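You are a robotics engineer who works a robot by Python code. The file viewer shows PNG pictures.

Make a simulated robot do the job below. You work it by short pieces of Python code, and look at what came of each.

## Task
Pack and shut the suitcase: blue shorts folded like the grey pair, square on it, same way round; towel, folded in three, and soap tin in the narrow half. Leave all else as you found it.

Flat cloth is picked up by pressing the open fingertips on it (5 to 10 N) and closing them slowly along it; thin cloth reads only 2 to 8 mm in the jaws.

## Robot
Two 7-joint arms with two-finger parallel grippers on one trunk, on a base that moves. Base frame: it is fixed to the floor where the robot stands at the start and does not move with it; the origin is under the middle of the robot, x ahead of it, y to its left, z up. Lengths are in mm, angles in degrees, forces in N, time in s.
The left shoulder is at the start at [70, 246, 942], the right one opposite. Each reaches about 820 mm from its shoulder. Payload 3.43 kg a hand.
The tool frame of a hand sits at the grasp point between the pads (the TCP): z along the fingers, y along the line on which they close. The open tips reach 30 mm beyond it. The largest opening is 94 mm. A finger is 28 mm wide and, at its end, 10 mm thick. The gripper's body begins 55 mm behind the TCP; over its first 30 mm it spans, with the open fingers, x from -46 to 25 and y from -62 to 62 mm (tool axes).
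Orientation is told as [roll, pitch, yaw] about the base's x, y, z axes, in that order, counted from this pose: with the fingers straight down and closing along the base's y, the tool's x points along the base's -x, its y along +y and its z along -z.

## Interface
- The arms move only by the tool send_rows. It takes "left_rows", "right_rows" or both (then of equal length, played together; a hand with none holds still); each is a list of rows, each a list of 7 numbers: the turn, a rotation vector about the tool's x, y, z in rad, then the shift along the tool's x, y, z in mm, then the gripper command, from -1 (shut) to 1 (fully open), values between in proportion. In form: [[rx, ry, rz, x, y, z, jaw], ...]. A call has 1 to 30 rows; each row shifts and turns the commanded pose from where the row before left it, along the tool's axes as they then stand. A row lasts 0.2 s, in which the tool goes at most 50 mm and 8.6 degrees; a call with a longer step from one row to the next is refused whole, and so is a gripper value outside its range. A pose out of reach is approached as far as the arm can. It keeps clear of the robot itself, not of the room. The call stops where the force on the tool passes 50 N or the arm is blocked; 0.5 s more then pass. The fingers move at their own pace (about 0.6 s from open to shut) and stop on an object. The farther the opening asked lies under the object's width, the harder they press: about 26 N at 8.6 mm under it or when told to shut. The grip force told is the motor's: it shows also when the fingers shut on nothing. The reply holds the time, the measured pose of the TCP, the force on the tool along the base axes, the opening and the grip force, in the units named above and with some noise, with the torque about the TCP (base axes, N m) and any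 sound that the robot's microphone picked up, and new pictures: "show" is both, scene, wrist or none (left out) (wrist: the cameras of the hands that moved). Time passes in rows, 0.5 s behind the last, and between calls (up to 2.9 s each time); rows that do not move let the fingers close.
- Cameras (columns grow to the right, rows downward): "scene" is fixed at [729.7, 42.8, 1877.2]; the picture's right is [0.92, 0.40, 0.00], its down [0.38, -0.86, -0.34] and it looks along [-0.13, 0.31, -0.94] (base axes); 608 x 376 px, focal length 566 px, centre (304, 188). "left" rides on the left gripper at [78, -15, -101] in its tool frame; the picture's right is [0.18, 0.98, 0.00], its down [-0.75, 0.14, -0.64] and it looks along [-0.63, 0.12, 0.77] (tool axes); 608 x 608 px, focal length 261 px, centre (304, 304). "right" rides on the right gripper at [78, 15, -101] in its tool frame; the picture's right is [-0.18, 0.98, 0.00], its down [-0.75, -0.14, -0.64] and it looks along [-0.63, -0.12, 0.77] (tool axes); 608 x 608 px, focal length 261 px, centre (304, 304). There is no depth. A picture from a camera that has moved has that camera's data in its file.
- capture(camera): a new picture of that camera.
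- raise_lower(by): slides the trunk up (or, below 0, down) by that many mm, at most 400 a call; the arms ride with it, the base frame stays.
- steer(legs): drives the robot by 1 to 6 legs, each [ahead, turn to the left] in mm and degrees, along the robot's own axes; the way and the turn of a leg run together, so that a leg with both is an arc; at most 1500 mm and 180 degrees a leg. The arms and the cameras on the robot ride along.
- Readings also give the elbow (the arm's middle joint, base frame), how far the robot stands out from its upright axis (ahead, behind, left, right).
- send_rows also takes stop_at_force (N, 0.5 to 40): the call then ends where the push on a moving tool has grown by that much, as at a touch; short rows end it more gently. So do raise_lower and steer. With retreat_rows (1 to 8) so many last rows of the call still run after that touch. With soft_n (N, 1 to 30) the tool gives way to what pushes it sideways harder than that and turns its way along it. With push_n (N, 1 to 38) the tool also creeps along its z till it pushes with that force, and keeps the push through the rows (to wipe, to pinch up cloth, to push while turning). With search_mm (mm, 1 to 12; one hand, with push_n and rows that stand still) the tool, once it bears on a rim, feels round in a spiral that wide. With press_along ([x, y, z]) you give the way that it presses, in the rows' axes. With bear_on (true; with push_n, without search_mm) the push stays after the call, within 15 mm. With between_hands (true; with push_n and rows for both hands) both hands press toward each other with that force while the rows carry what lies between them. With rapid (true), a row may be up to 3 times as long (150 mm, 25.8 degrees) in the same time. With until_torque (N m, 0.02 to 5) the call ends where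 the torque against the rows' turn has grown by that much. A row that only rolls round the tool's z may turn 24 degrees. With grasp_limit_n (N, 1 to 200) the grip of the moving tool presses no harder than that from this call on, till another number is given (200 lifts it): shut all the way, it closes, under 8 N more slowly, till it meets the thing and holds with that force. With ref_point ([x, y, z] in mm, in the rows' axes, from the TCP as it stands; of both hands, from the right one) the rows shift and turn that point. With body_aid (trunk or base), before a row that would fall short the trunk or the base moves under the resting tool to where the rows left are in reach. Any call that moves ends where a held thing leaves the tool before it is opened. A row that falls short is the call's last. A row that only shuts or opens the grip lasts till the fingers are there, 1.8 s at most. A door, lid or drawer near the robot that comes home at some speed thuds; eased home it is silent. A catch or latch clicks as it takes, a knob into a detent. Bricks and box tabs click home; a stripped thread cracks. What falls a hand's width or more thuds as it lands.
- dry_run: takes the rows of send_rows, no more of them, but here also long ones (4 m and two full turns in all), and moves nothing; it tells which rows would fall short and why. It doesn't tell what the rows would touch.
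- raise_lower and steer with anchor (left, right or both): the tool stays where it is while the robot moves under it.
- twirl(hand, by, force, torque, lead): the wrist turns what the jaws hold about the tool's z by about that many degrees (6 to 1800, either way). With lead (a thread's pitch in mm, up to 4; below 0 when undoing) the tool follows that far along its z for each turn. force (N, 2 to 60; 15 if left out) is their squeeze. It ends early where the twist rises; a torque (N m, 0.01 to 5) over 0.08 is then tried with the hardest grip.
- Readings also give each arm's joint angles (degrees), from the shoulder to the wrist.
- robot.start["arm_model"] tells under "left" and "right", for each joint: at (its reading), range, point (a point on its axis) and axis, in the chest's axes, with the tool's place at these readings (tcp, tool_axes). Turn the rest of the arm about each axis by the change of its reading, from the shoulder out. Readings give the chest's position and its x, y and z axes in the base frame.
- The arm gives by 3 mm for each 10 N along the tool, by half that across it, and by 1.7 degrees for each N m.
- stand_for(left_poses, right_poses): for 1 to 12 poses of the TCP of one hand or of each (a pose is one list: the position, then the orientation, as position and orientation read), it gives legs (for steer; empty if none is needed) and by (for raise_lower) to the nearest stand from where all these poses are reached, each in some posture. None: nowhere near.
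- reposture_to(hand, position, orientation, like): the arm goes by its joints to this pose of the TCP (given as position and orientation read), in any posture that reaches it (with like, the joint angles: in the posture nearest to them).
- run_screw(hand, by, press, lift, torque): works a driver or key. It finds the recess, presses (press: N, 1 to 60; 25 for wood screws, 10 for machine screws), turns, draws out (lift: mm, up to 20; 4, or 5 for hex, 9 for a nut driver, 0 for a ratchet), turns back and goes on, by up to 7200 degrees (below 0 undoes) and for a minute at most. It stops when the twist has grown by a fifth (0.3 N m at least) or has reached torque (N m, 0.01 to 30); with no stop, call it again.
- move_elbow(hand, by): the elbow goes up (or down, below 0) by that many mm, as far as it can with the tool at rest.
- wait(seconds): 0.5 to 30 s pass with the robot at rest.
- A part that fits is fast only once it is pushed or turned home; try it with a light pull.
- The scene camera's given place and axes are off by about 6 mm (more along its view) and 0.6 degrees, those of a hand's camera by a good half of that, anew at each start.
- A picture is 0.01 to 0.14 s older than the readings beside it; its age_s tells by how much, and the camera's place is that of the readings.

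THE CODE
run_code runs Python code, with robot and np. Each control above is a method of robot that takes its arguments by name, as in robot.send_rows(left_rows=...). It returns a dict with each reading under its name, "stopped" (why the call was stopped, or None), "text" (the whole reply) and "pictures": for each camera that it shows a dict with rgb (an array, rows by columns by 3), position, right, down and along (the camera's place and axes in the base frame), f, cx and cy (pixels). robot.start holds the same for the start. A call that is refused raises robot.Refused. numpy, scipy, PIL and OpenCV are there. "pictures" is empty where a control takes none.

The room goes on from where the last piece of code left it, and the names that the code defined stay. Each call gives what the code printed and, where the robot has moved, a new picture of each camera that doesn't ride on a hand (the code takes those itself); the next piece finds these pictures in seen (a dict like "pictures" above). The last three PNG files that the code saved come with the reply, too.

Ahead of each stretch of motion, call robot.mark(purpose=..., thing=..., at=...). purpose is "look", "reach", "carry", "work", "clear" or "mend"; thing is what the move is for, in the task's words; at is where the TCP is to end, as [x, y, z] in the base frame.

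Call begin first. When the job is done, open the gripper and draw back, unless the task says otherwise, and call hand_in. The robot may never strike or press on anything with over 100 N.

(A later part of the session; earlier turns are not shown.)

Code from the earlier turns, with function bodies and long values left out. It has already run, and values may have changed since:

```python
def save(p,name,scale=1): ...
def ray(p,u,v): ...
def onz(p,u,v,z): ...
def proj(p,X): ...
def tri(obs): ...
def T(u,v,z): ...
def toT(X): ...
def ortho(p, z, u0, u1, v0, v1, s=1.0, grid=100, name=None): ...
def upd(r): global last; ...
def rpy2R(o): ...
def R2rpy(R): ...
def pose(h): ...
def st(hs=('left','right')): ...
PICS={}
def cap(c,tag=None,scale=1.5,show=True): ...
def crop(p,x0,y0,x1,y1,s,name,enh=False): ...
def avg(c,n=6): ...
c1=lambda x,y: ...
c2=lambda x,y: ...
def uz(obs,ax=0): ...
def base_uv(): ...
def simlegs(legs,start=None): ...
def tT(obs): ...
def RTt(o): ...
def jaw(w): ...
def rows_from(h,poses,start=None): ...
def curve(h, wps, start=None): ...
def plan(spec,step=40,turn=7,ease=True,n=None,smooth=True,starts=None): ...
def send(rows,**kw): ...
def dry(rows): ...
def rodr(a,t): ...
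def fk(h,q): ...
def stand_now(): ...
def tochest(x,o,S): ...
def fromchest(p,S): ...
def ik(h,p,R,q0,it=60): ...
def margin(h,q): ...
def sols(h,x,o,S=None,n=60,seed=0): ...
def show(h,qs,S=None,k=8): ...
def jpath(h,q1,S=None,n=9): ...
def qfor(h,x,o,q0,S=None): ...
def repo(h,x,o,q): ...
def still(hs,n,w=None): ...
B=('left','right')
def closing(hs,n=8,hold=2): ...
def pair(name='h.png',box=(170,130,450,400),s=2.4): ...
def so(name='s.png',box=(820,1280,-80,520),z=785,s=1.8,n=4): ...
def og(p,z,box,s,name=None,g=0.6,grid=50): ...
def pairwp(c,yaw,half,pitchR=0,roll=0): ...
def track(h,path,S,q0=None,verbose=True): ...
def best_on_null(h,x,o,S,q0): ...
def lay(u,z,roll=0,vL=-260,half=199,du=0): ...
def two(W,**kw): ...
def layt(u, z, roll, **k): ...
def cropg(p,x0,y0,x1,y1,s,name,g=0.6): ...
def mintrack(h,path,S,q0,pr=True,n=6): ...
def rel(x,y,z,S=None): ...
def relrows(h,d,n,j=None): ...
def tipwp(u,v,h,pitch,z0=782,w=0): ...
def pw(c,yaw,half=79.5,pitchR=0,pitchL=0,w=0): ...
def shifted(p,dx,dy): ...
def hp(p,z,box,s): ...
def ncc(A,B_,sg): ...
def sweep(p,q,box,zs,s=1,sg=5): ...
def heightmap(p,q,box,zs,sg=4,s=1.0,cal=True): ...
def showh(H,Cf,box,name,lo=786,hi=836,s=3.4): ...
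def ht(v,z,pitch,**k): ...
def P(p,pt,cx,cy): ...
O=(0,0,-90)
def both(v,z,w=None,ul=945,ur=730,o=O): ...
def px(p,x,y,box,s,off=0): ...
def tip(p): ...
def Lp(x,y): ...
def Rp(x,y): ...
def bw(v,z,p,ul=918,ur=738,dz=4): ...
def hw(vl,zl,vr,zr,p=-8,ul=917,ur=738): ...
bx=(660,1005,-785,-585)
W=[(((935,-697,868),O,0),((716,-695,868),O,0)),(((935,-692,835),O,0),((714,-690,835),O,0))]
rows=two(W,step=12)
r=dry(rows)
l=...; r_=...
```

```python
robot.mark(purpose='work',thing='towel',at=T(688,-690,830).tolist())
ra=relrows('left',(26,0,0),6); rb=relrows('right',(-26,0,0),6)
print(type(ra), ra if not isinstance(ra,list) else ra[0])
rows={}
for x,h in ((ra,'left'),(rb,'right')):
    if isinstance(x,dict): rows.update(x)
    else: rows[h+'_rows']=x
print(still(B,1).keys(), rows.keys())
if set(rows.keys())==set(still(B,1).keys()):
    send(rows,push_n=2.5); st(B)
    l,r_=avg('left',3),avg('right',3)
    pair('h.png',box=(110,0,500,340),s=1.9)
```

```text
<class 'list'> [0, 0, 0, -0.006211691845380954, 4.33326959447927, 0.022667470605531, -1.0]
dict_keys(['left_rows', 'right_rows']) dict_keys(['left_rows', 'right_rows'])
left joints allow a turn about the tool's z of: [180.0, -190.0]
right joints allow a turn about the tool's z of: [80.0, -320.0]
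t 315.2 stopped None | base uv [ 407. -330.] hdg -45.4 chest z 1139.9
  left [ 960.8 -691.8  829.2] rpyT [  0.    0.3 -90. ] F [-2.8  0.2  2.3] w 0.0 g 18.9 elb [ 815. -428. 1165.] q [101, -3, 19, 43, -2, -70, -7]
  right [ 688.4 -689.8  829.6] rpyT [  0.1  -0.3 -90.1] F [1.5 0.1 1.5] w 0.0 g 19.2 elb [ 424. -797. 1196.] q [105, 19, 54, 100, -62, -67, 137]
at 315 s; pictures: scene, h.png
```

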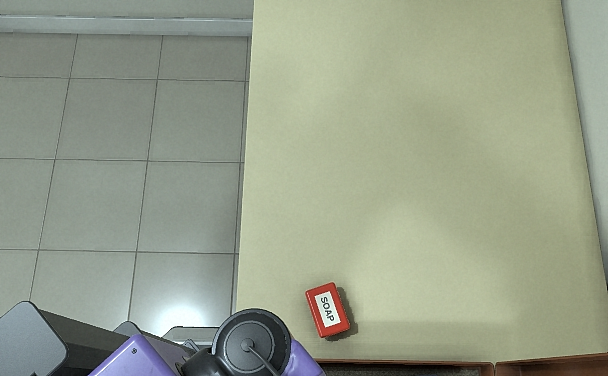

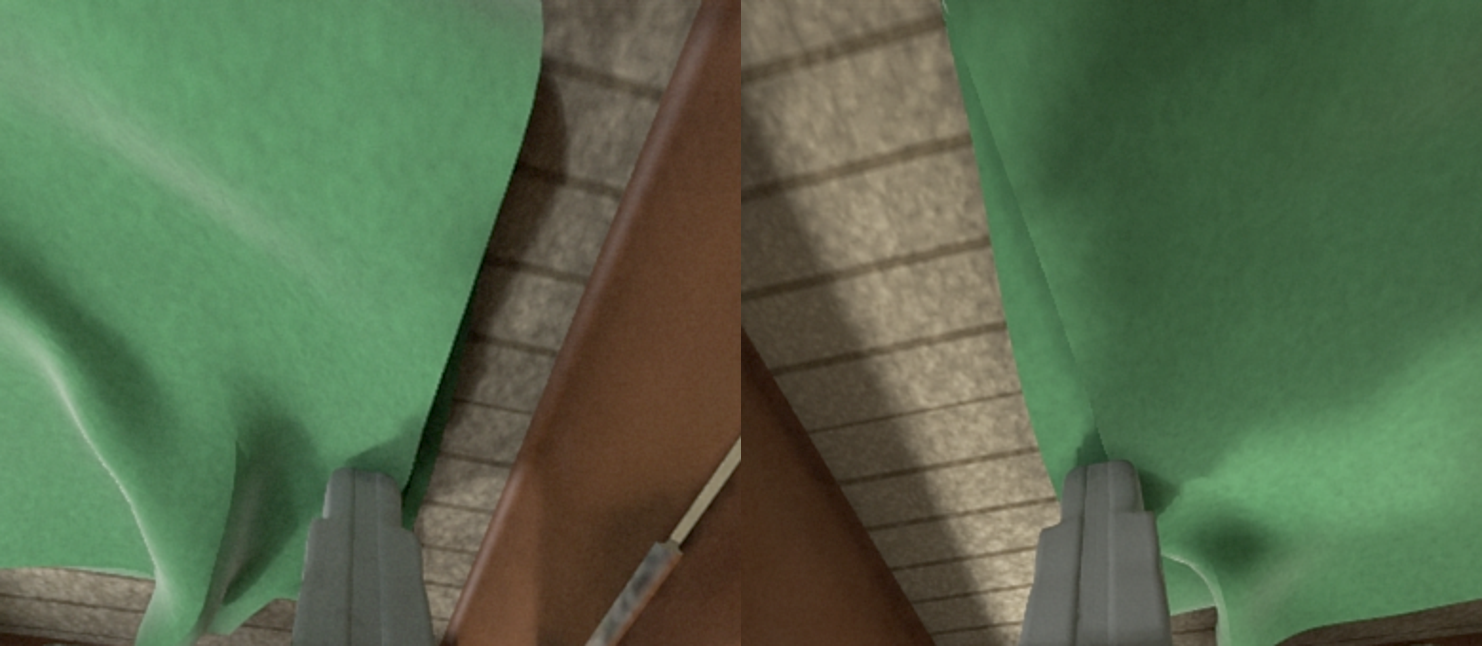

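```python
robot.mark(purpose='look',thing='towel',at=T(735,-672,915).tolist())
rows=two([(((958,-690,860),O,20),((690,-688,860),O,20)),(((950,-675,915),O,60),((700,-672,915),O,60))],step=25)
send(rows); st(B)
la,ra_=avg('left',8),avg('right',8)
rows=two([(((922,-675,915),O,70),((728,-672,915),O,70))],step=20)
send(rows); st(B)
l,r_=avg('left',8),avg('right',8)
PICS['l35'],PICS['r35']=l,r_
box=(660,1005,-780,-565); zs=np.arange(780,845,.5)
H,Cf=heightmap(la,l,box,zs); showh(H,Cf,box,'hm.png')
H2,Cf2=heightmap(ra_,r_,box,zs); showh(H2,Cf2,box,'hm2.png')
pair('h.png',box=(60,0,550,340),s=1.5)
```

```text
left joints allow a turn about the tool's z of: [190.0, -190.0]
right joints allow a turn about the tool's z of: [80.0, -350.0]
t 316.8 stopped None | base uv [ 407. -330.] hdg -45.4 chest z 1139.1
  left [ 950.9 -675.   914. ] rpyT [  0.2   0.1 -89.9] F [ 0.1 -0.1 -0.4] w 60.1 g 0.1 elb [ 813. -404. 1247.] q [117, 0, 20, 60, -1, -71, -5]
  right [ 700.1 -672.7  914.8] rpyT [ -0.1   0.2 -89.7] F [-0.2  0.4 -0.6] w 60.1 g 0.0 elb [ 415. -787. 1241.] q [114, 19, 59, 102, -49, -76, 138]
left joints allow a turn about the tool's z of: [200.0, -150.0]
right joints allow a turn about the tool's z of: [70.0, -350.0]
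t 317.9 stopped None | base uv [ 407. -330.] hdg -45.4 chest z 1139.1
  left [ 922.5 -674.6  915.2] rpyT [ -0.2  -0.2 -89.9] F [ 0.1  0.3 -0.3] w 70.4 g 0.1 elb [ 804. -403. 1264.] q [121, -1, 20, 67, -1, -67, -4]
  right [ 728.3 -672.1  914.3] rpyT [ -0.2  -0.2 -89.8] F [-0.6 -0.3 -0.6] w 69.8 g 0.1 elb [ 438. -775. 1236.] q [113, 14, 59, 95, -47, -77, 136]
(np.float32(0.581286), 0, np.float64(-0.5))
(np.float32(0.5427133), 0, np.float64(0.0))
at 318 s; pictures: scene, hm.png, hm2.png, h.png
```

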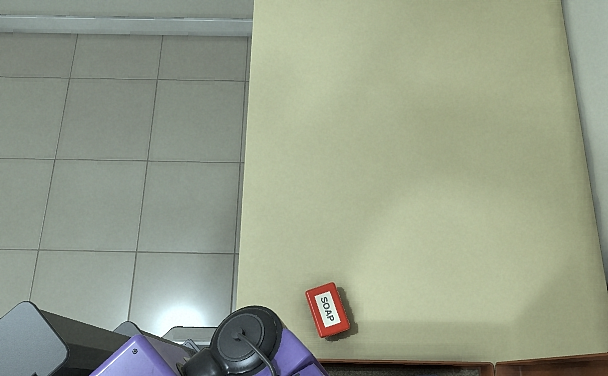

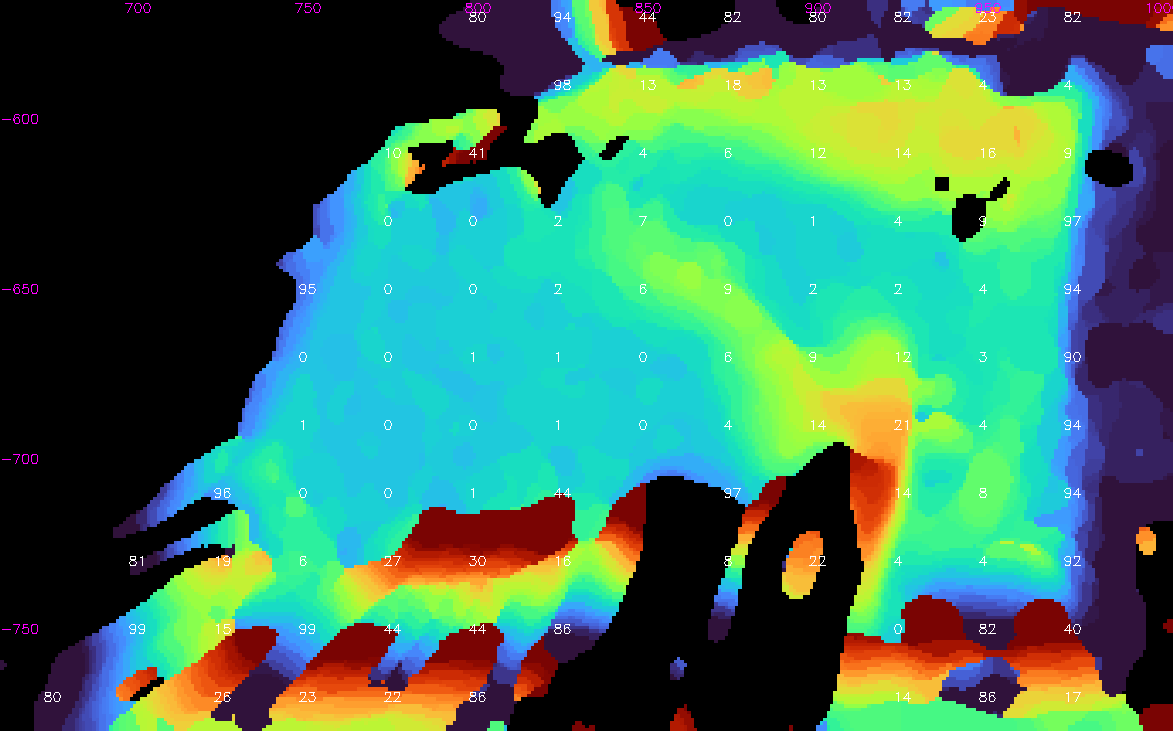

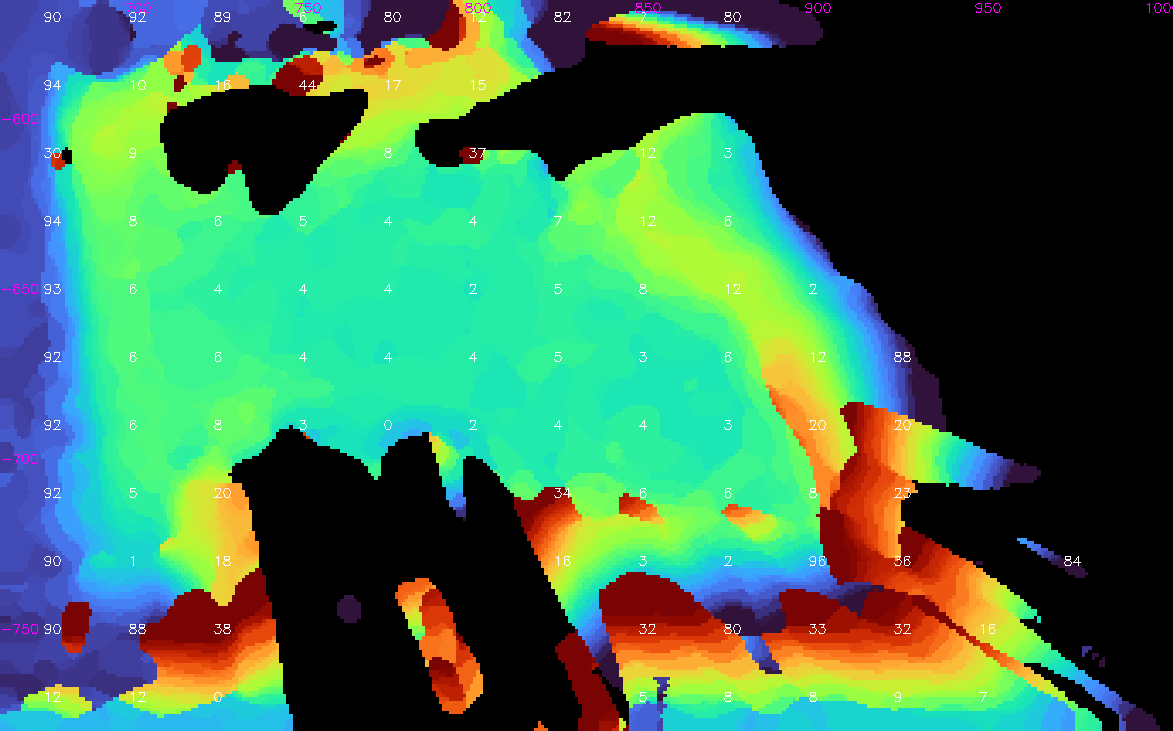

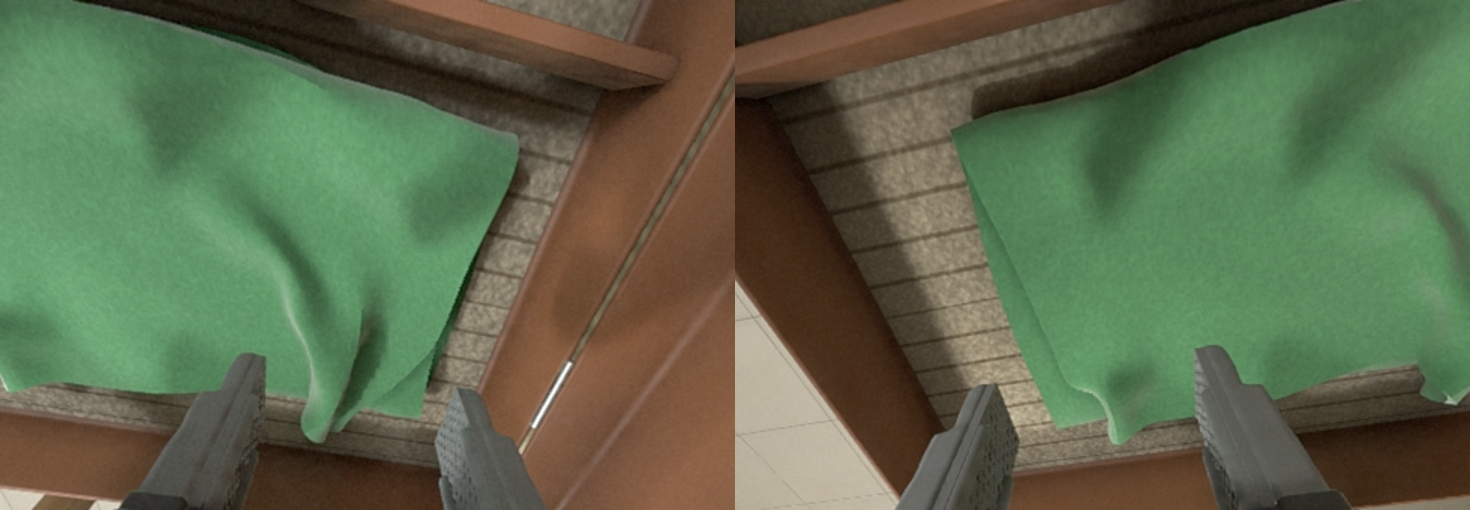

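```python
cropg(l,220,170,380,310,7,'a.png',0.7)
cropg(r_,240,210,380,310,7,'b.png',0.7)
cropg(la,160,150,330,300,7,'c.png',0.7)
```

```text
at 318 s; pictures: a.png, b.png, c.png
```

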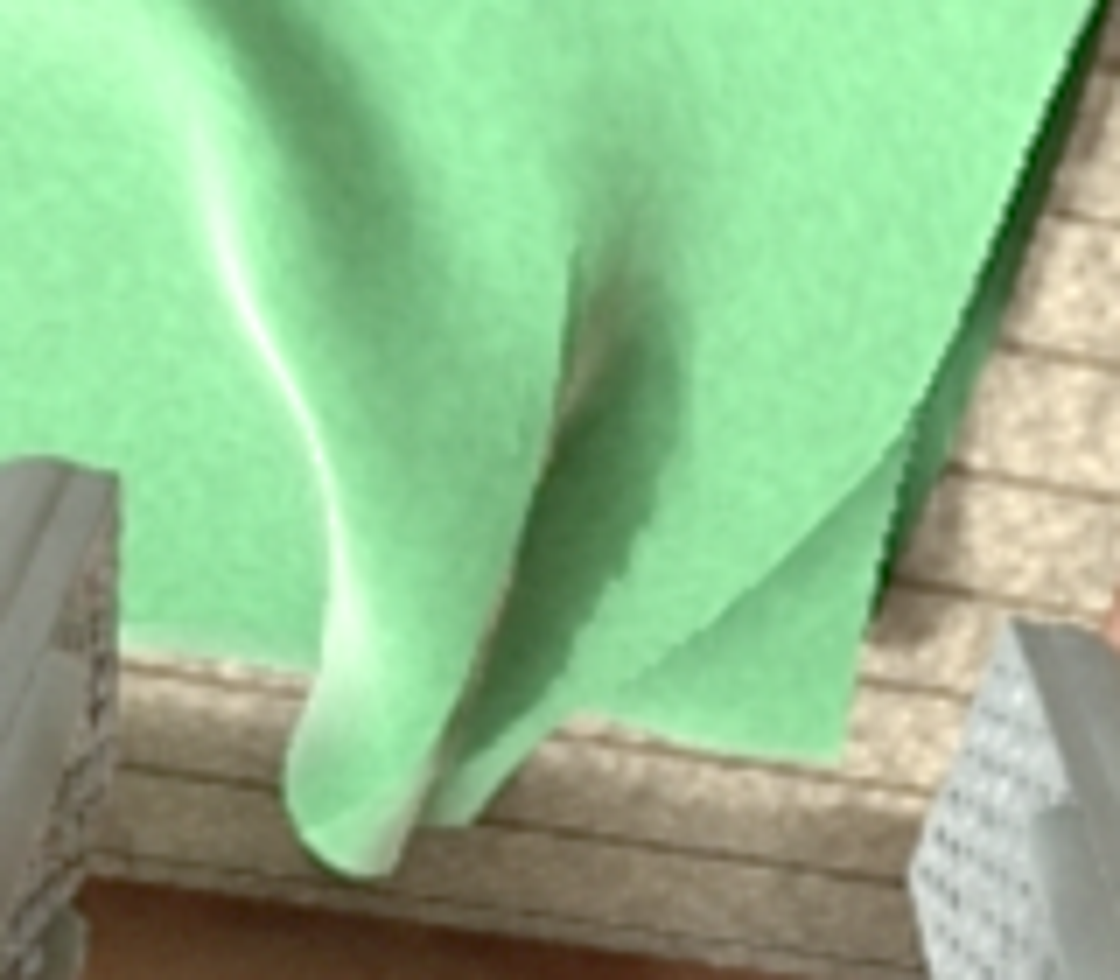

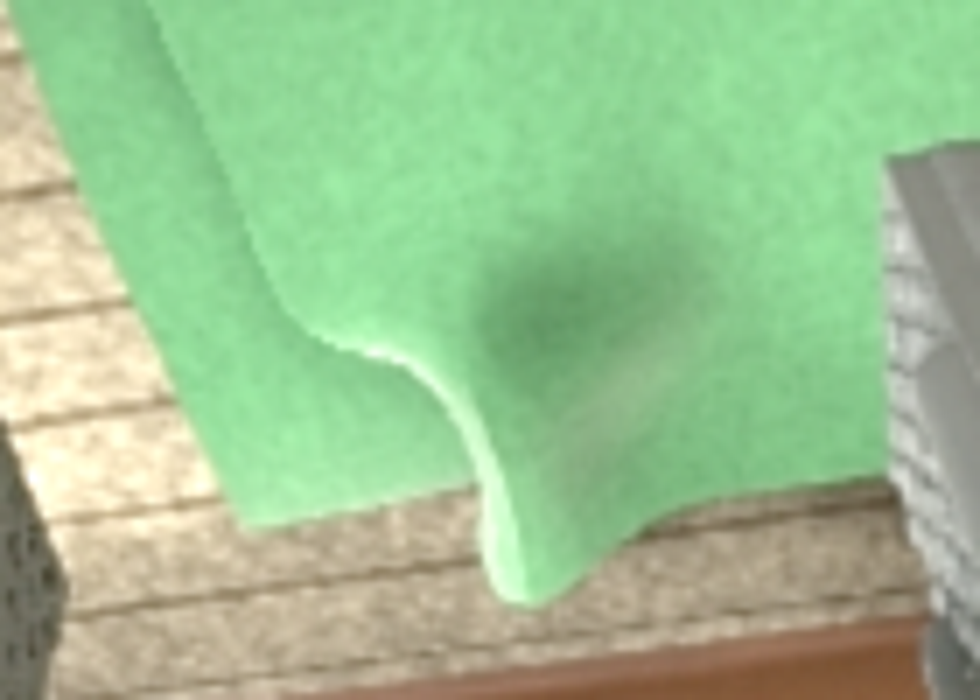

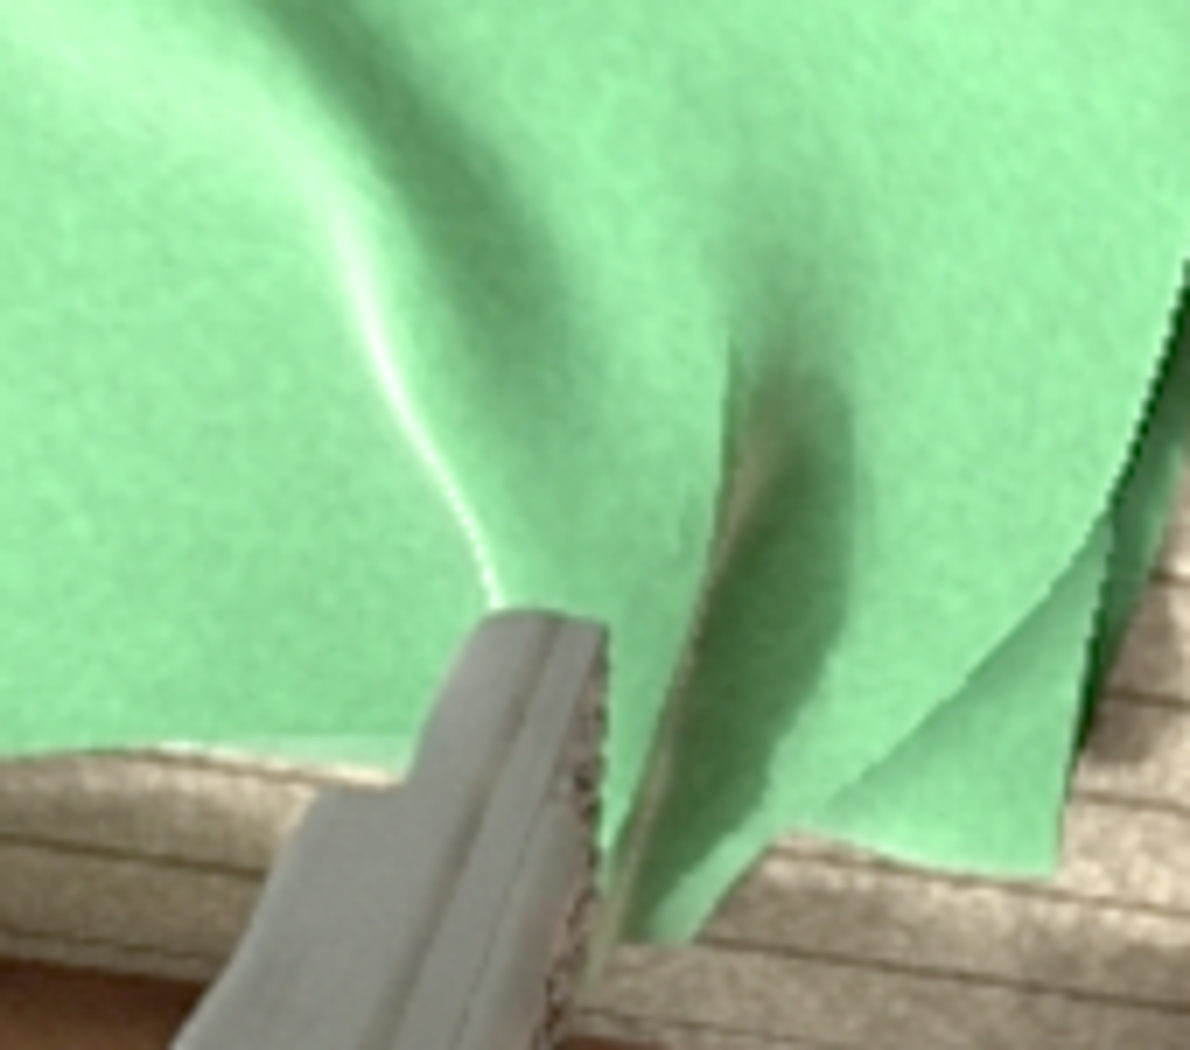

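```python
robot.mark(purpose='work',thing='towel',at=T(692,-722,830).tolist())
W=[(((934,-716,868),O,0),((744,-716,866),O,0)),(((933,-722,846),O,0),((742,-722,843),O,0)),(((933,-722,833),O,0),((726,-722,834),O,0))]
rows=two(W,step=14)
r=dry(rows); print(r['text'][:100])
rows2=two([(((933,-722,833),O,0),((726,-722,834),O,0)),(((971,-720,830),O,0),((692,-722,830),O,0))],step=30)
print(dry(rows2)['text'][:300])
if 'short' not in r['text']:
    send(rows); st(B)
    send(still(B,4),push_n=4); st(B)
    l,r_=avg('left',3),avg('right',3)
    pair('h.png',box=(130,80,480,360),s=2.1)
```

```text
9 rows: every row is in reach
every row is in reach
6 rows: every row is in reach
every row is in reach
left joints allow a turn about the tool's z of: [180.0, -190.0]
right joints allow a turn about the tool's z of: [90.0, -310.0]
t 320.2 stopped None | base uv [ 407. -330.] hdg -45.4 chest z 1140.5
  left [ 932.3 -722.   832.9] rpyT [  0.    0.1 -90.1] F [-0.3  0.   0.3] w 0.0 g 20.6 elb [ 795. -444. 1152.] q [98, -8, 19, 37, 0, -74, -4]
  right [ 725.7 -721.2  834.6] rpyT [  0.1   0.  -90.3] F [0.3 0.5 1.6] w 0.0 g 20.8 elb [ 439. -791. 1184.] q [102, 16, 56, 88, -56, -71, 129]
left joints allow a turn about the tool's z of: [180.0, -190.0]
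right joints allow a turn about the tool's z of: [90.0, -310.0]
t 321.2 stopped None | base uv [ 407. -330.] hdg -45.4 chest z 1140.5
  left [ 932.1 -721.9  829.5] rpyT [  0.    0.1 -90.1] F [-0.4 -0.3  1.9] w 0.0 g 19.9 elb [ 795. -445. 1149.] q [97, -8, 19, 36, 0, -74, -4]
  right [ 725.1 -721.2  833.1] rpyT [  0.    0.  -90.3] F [-0.2  0.3  1.5] w 0.0 g 20.3 elb [ 439. -791. 1184.] q [102, 16, 56, 88, -56, -70, 129]
at 321 s; pictures: scene, h.png
```

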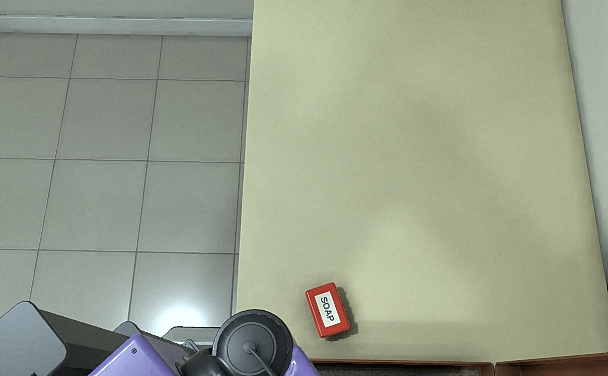

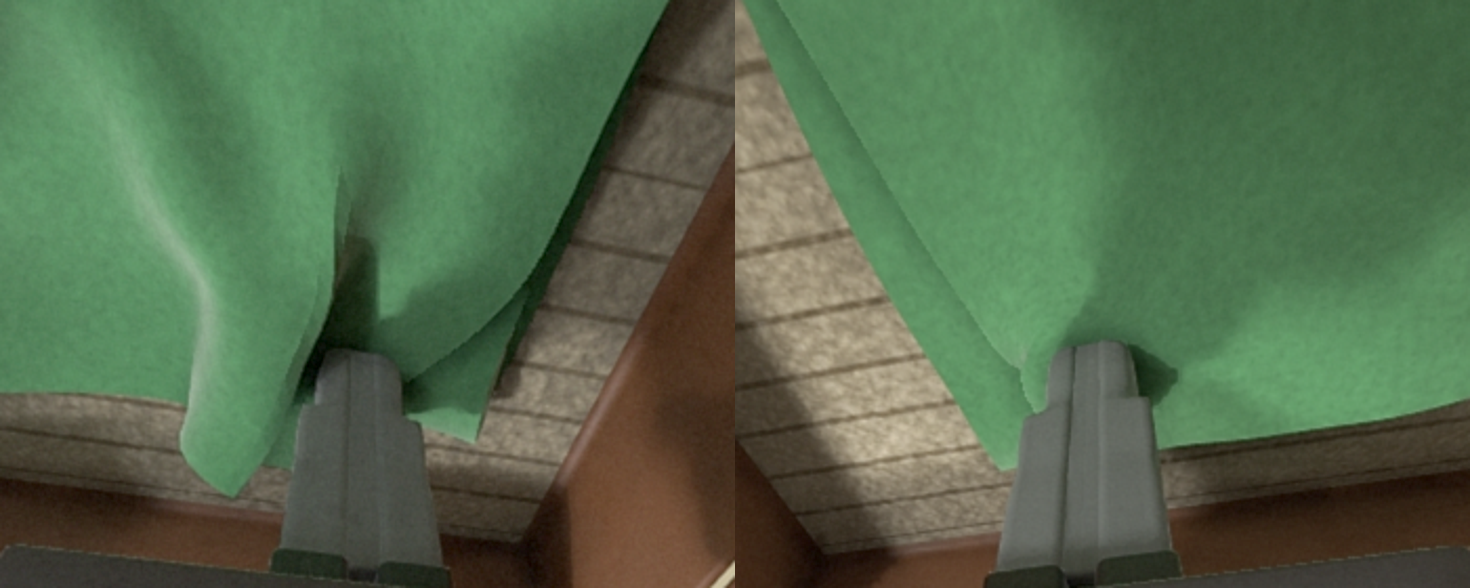

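```python
robot.mark(purpose='work',thing='towel',at=T(695,-721,830).tolist())
rows={'left_rows':relrows('left',(36,2,0),8),'right_rows':relrows('right',(-30,0,0),8)}
send(rows,push_n=3); st(B)
l,r_=avg('left',3),avg('right',3)
pair('h.png',box=(130,80,480,360),s=2.1)
```

```text
left joints allow a turn about the tool's z of: [160.0, -30.0]
right joints allow a turn about the tool's z of: [90.0, -310.0]
t 323.6 stopped None | base uv [ 407. -330.] hdg -45.4 chest z 1140.5
  left [ 967.4 -718.3  828.3] rpyT [ -0.1  -0.1 -90. ] F [-2.3 -0.6  2.1] w 0.0 g 20.5 elb [ 788. -443. 1086.] q [85, -9, 20, 12, 3, -88, -6]
  right [ 696.5 -720.8  831.4] rpyT [  0.3  -0.1 -90.3] F [ 2.6 -0.1  2.7] w 0.0 g 20.6 elb [ 419. -801. 1194.] q [105, 20, 53, 96, -59, -68, 131]
at 324 s; pictures: scene, h.png
```

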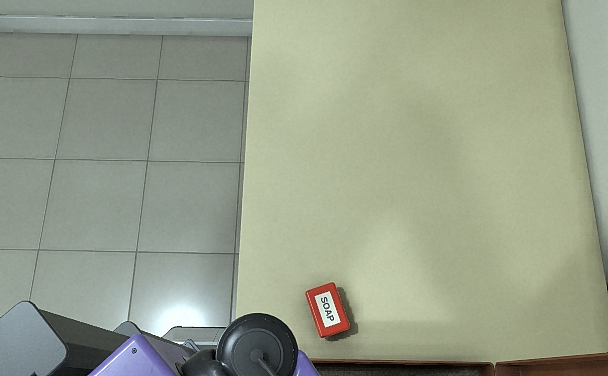

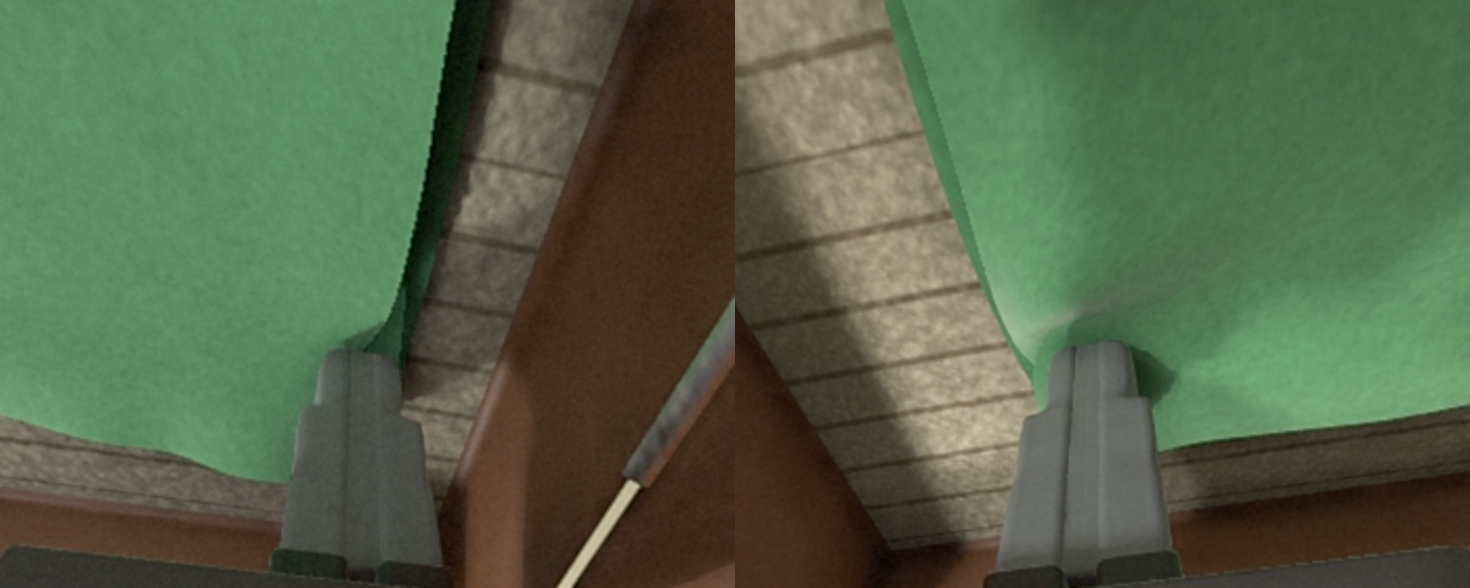

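```python
robot.mark(purpose='clear',thing='towel',at=T(700,-660,950).tolist())
rows=two([(((964,-716,862),O,0),((697,-718,862),O,0)),(((935,-660,950),O,40),((700,-660,950),O,40))],step=30)
send(rows); st(B)
l,r_=avg('left',8),avg('right',8)
PICS['l36'],PICS['r36']=l,r_
pair('h.png',box=(60,0,550,340),s=1.5)
bx=(600,1010,-790,-545)
og(l,802,bx,2.8,'ol.png'); og(r_,802,bx,2.8,'or.png')
```

```text
left joints allow a turn about the tool's z of: [200.0, -150.0]
right joints allow a turn about the tool's z of: [80.0, -360.0]
t 325.3 stopped None | base uv [ 407. -330.] hdg -45.3 chest z 1140.1
  left [ 935.6 -661.6  948.6] rpyT [  0.1   0.  -90.3] F [ 0.3  0.2 -0.2] w 39.7 g 0.1 elb [ 802. -390. 1285.] q [125, 0, 19, 69, 1, -70, -6]
  right [ 700.1 -660.8  949.3] rpyT [  0.    0.  -89.9] F [-0.2  0.1 -0.7] w 40.3 g 0.0 elb [ 411. -779. 1264.] q [119, 18, 60, 104, -44, -78, 139]
at 325 s; pictures: scene, h.png, ol.png, or.png
```

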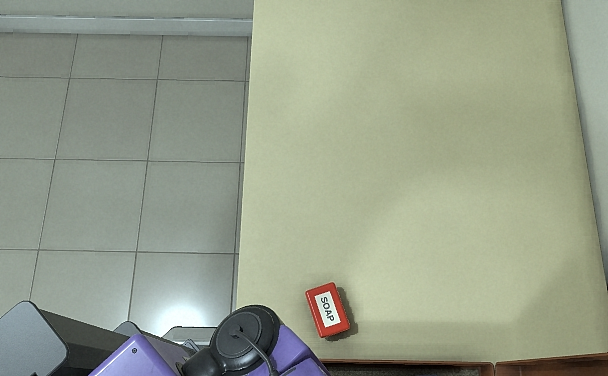

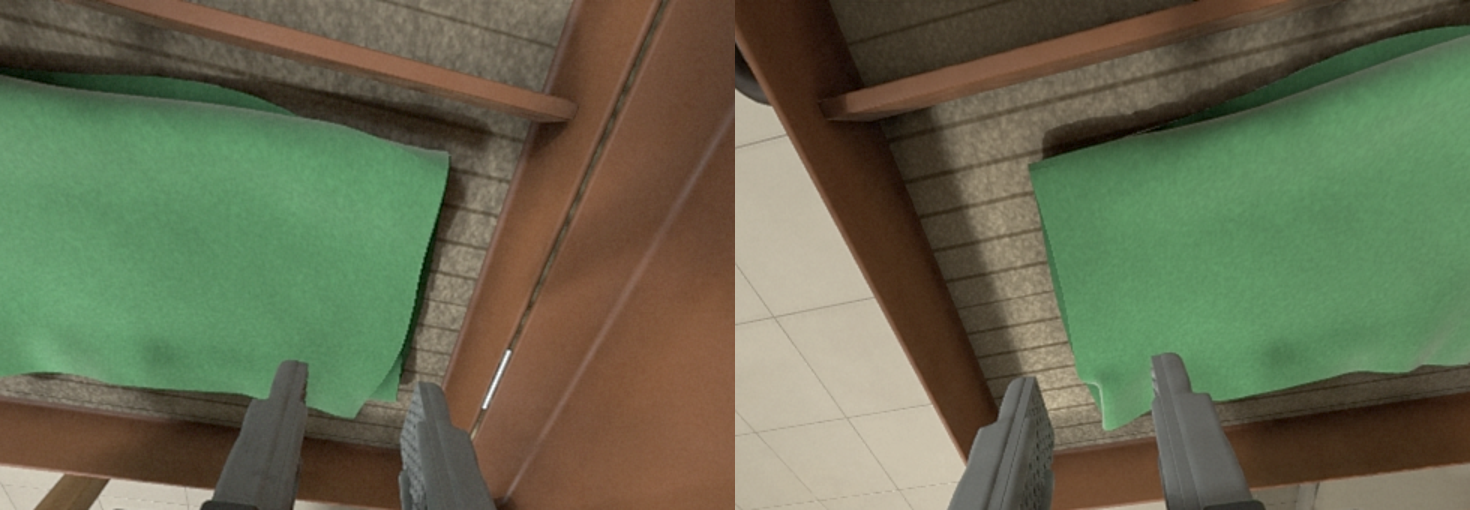

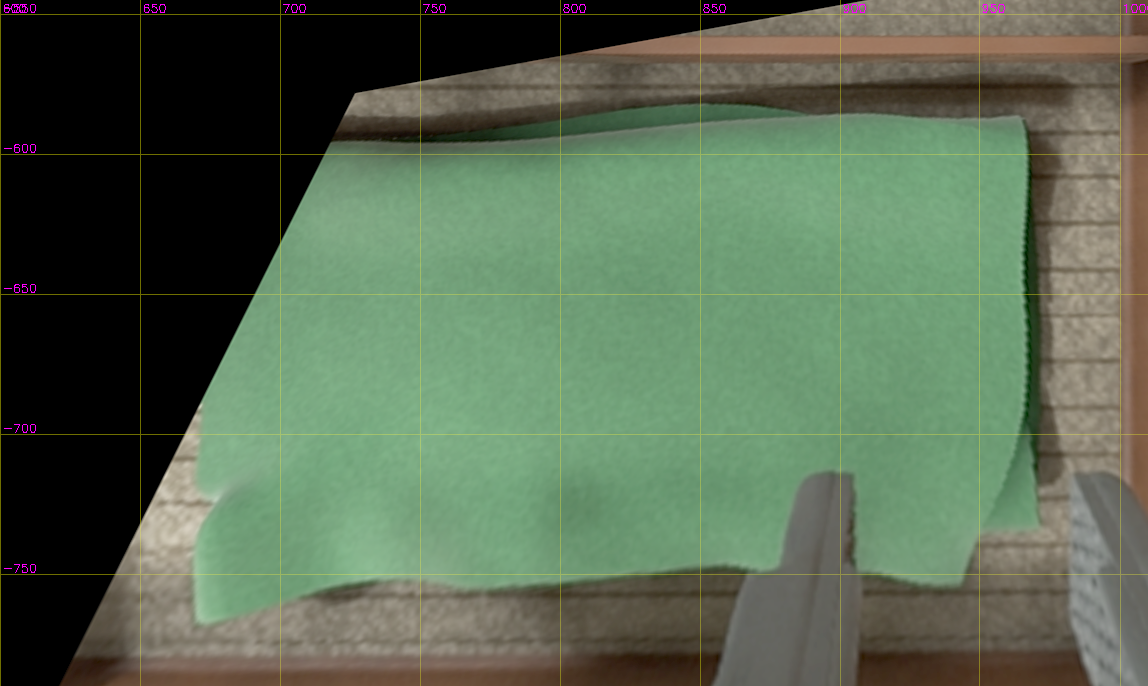

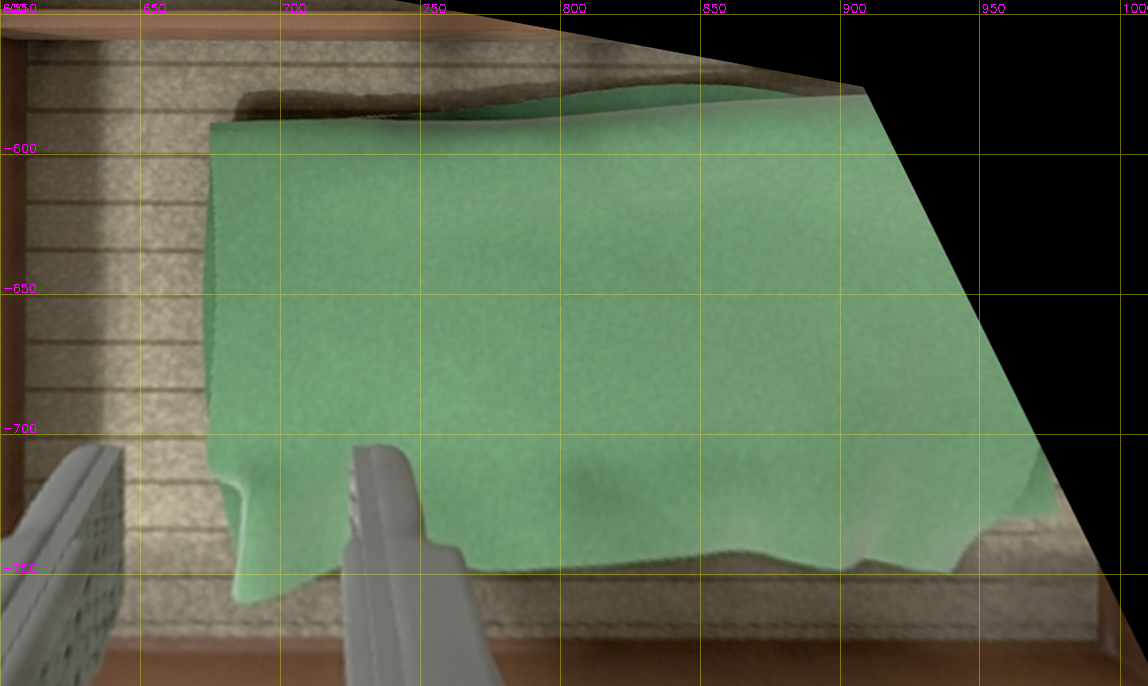

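```python
cropg(PICS['l26'],330,150,608,420,4,'a.png',0.8)
cropg(PICS['l28'],330,150,608,420,4,'b.png',0.8)
cropg(PICS['l29'],330,150,608,608,2.4,'c.png',0.8)
```

```text
at 325 s; pictures: a.png, b.png, c.png
```

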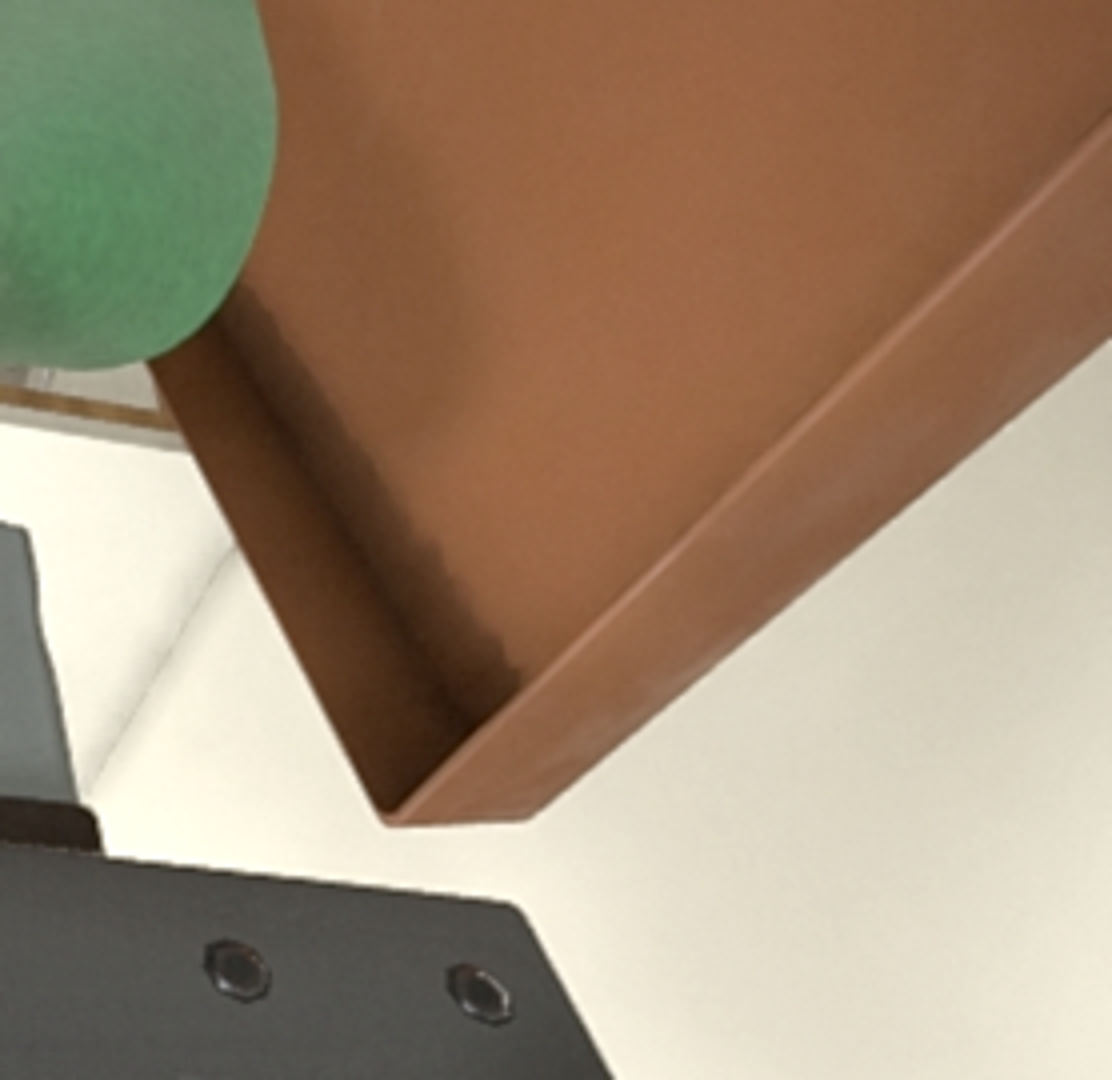

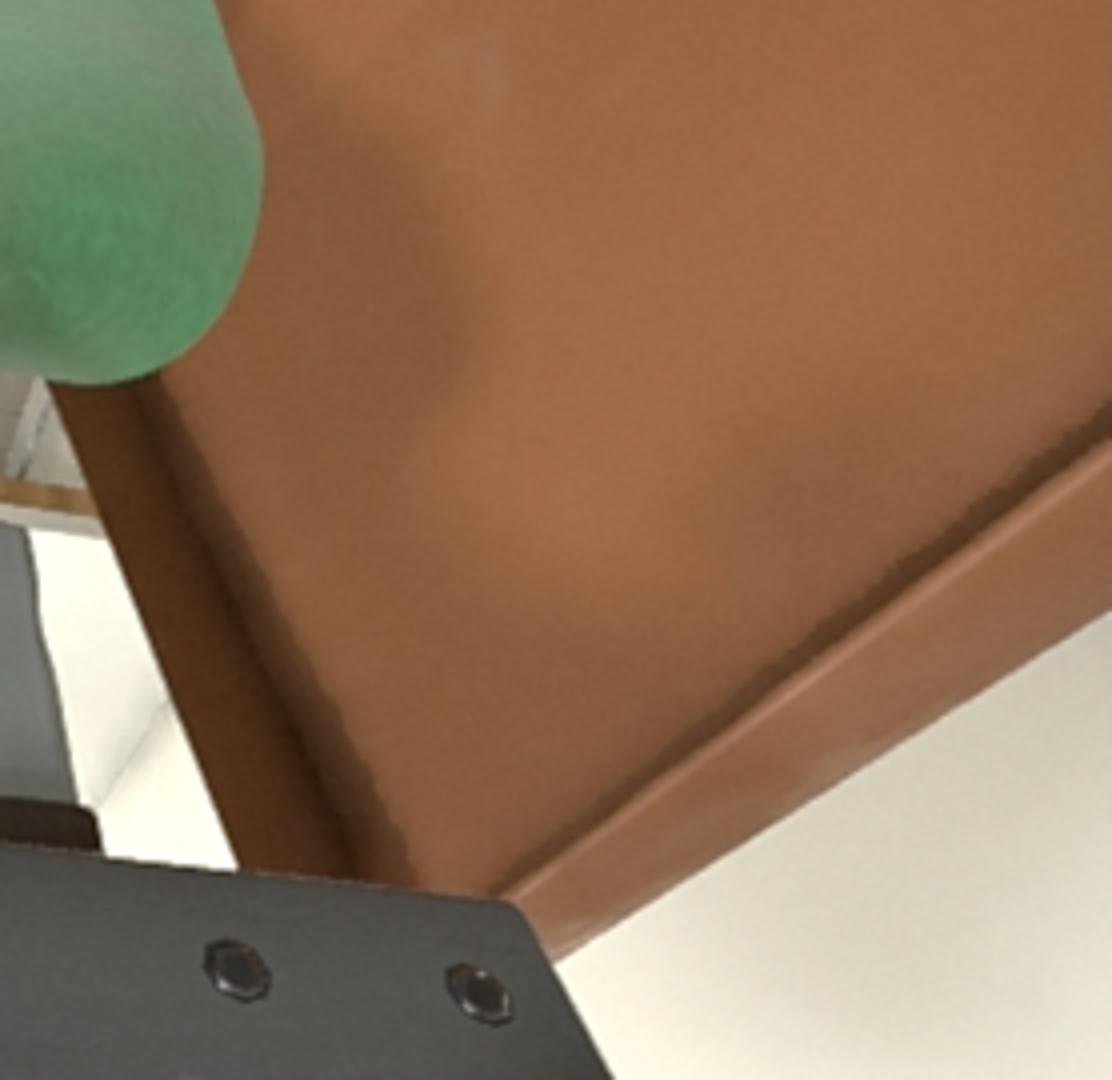

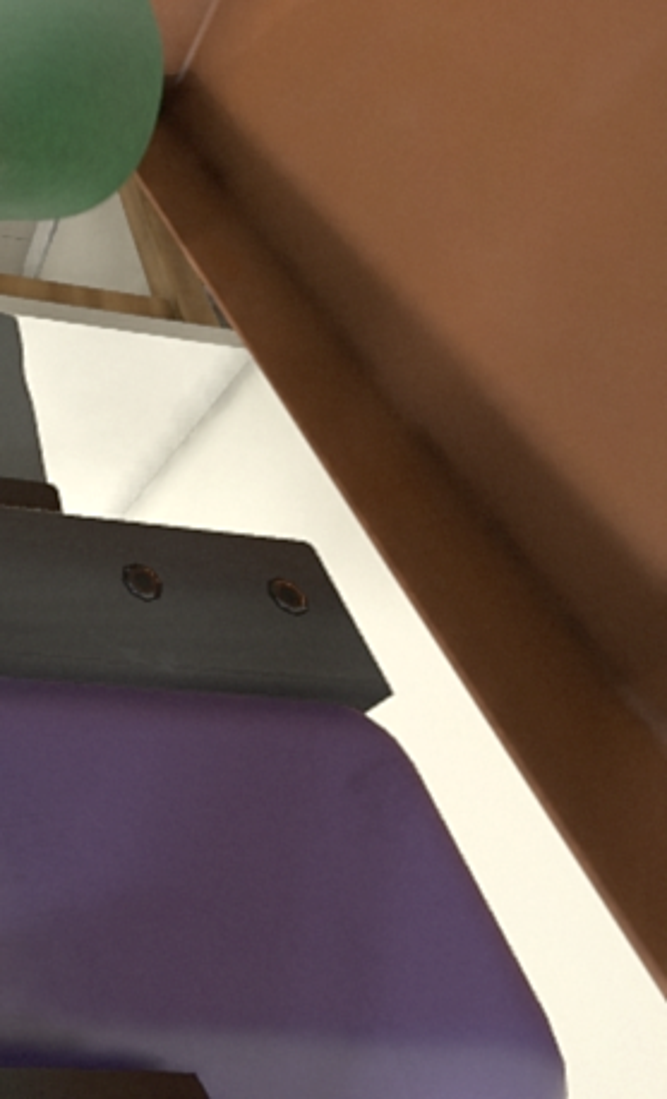

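```python
def onv(p,x,y,v):
    o=np.array(toT(np.array(p['position'],float)))
    q=np.array(toT(onz(p,x,y,o[2]-100)))
    d=q-o; return o+d*(v-o[1])/d[1]
p=PICS['l26']
for nm,(x,y) in dict(rimcorner=(390,825),topcorner=(533,818),sideedge=(150,362)).items():
    X=onv(p,330+x/4,150+y/4,-790); print(nm,np.round(X), 'r',np.hypot(X[0]-1012,X[2]-860).round(), 'ang',np.degrees(np.arctan2(X[2]-860,-(X[0]-1012))).round(1))
# two-view: rim line (along v) from l26 and l28
def planeuz(p,x,y):
    o=np.array(toT(np.array(p['position'],float))); q=np.array(toT(onz(p,x,y,o[2]-100))); return o[[0,2]],(q-o)[[0,2]]
def cross(A,Bq):
    t=np.linalg.solve(np.c_[A[1],-Bq[1]],Bq[0]-A[0]); return A[0]+t[0]*A[1]
for nm,a_,b_ in (('rim',(800,436),(800,683)),('top',(800,598),(800,805))):
    A=planeuz(PICS['l26'],330+a_[0]/4,150+a_[1]/4); Bq=planeuz(PICS['l28'],330+b_[0]/4,150+b_[1]/4); print(nm,cross(A,Bq).round())
p=PICS['l29']
for x,y in ((140,178),(400,590),(665,995)):
    X=onv(p,330+x/2.4,150+y/2.4,-790); print(np.round(X),np.degrees(np.arctan2(X[2]-860,-(X[0]-1012))).round(1))
s=avg('scene',6); cropg(s,400,300,608,376,6,'a.png',0.7)
for x,y in ((497,362),(550,358),(607,353)):
    print('scene',np.round(onv(s,x,y,-195)))
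cropg(s,280,260,380,360,8,'b.png',0.9)
```

```text
rimcorner [1085. -790. 1267.] r 414.0 ang 100.2
topcorner [1134. -790. 1258.] r 417.0 ang 107.0
sideedge [1046. -790. 1050.] r 193.0 ang 100.0
rim [1095. 1260.]
top [1139. 1255.]
[1023. -790.  942.] 97.7
[1057. -790. 1141.] 99.1
[1073. -790. 1219.] 99.6
scene [1001. -195.  921.]
scene [1032. -195. 1054.]
scene [1051. -195. 1174.]
at 325 s; pictures: a.png, b.png
```

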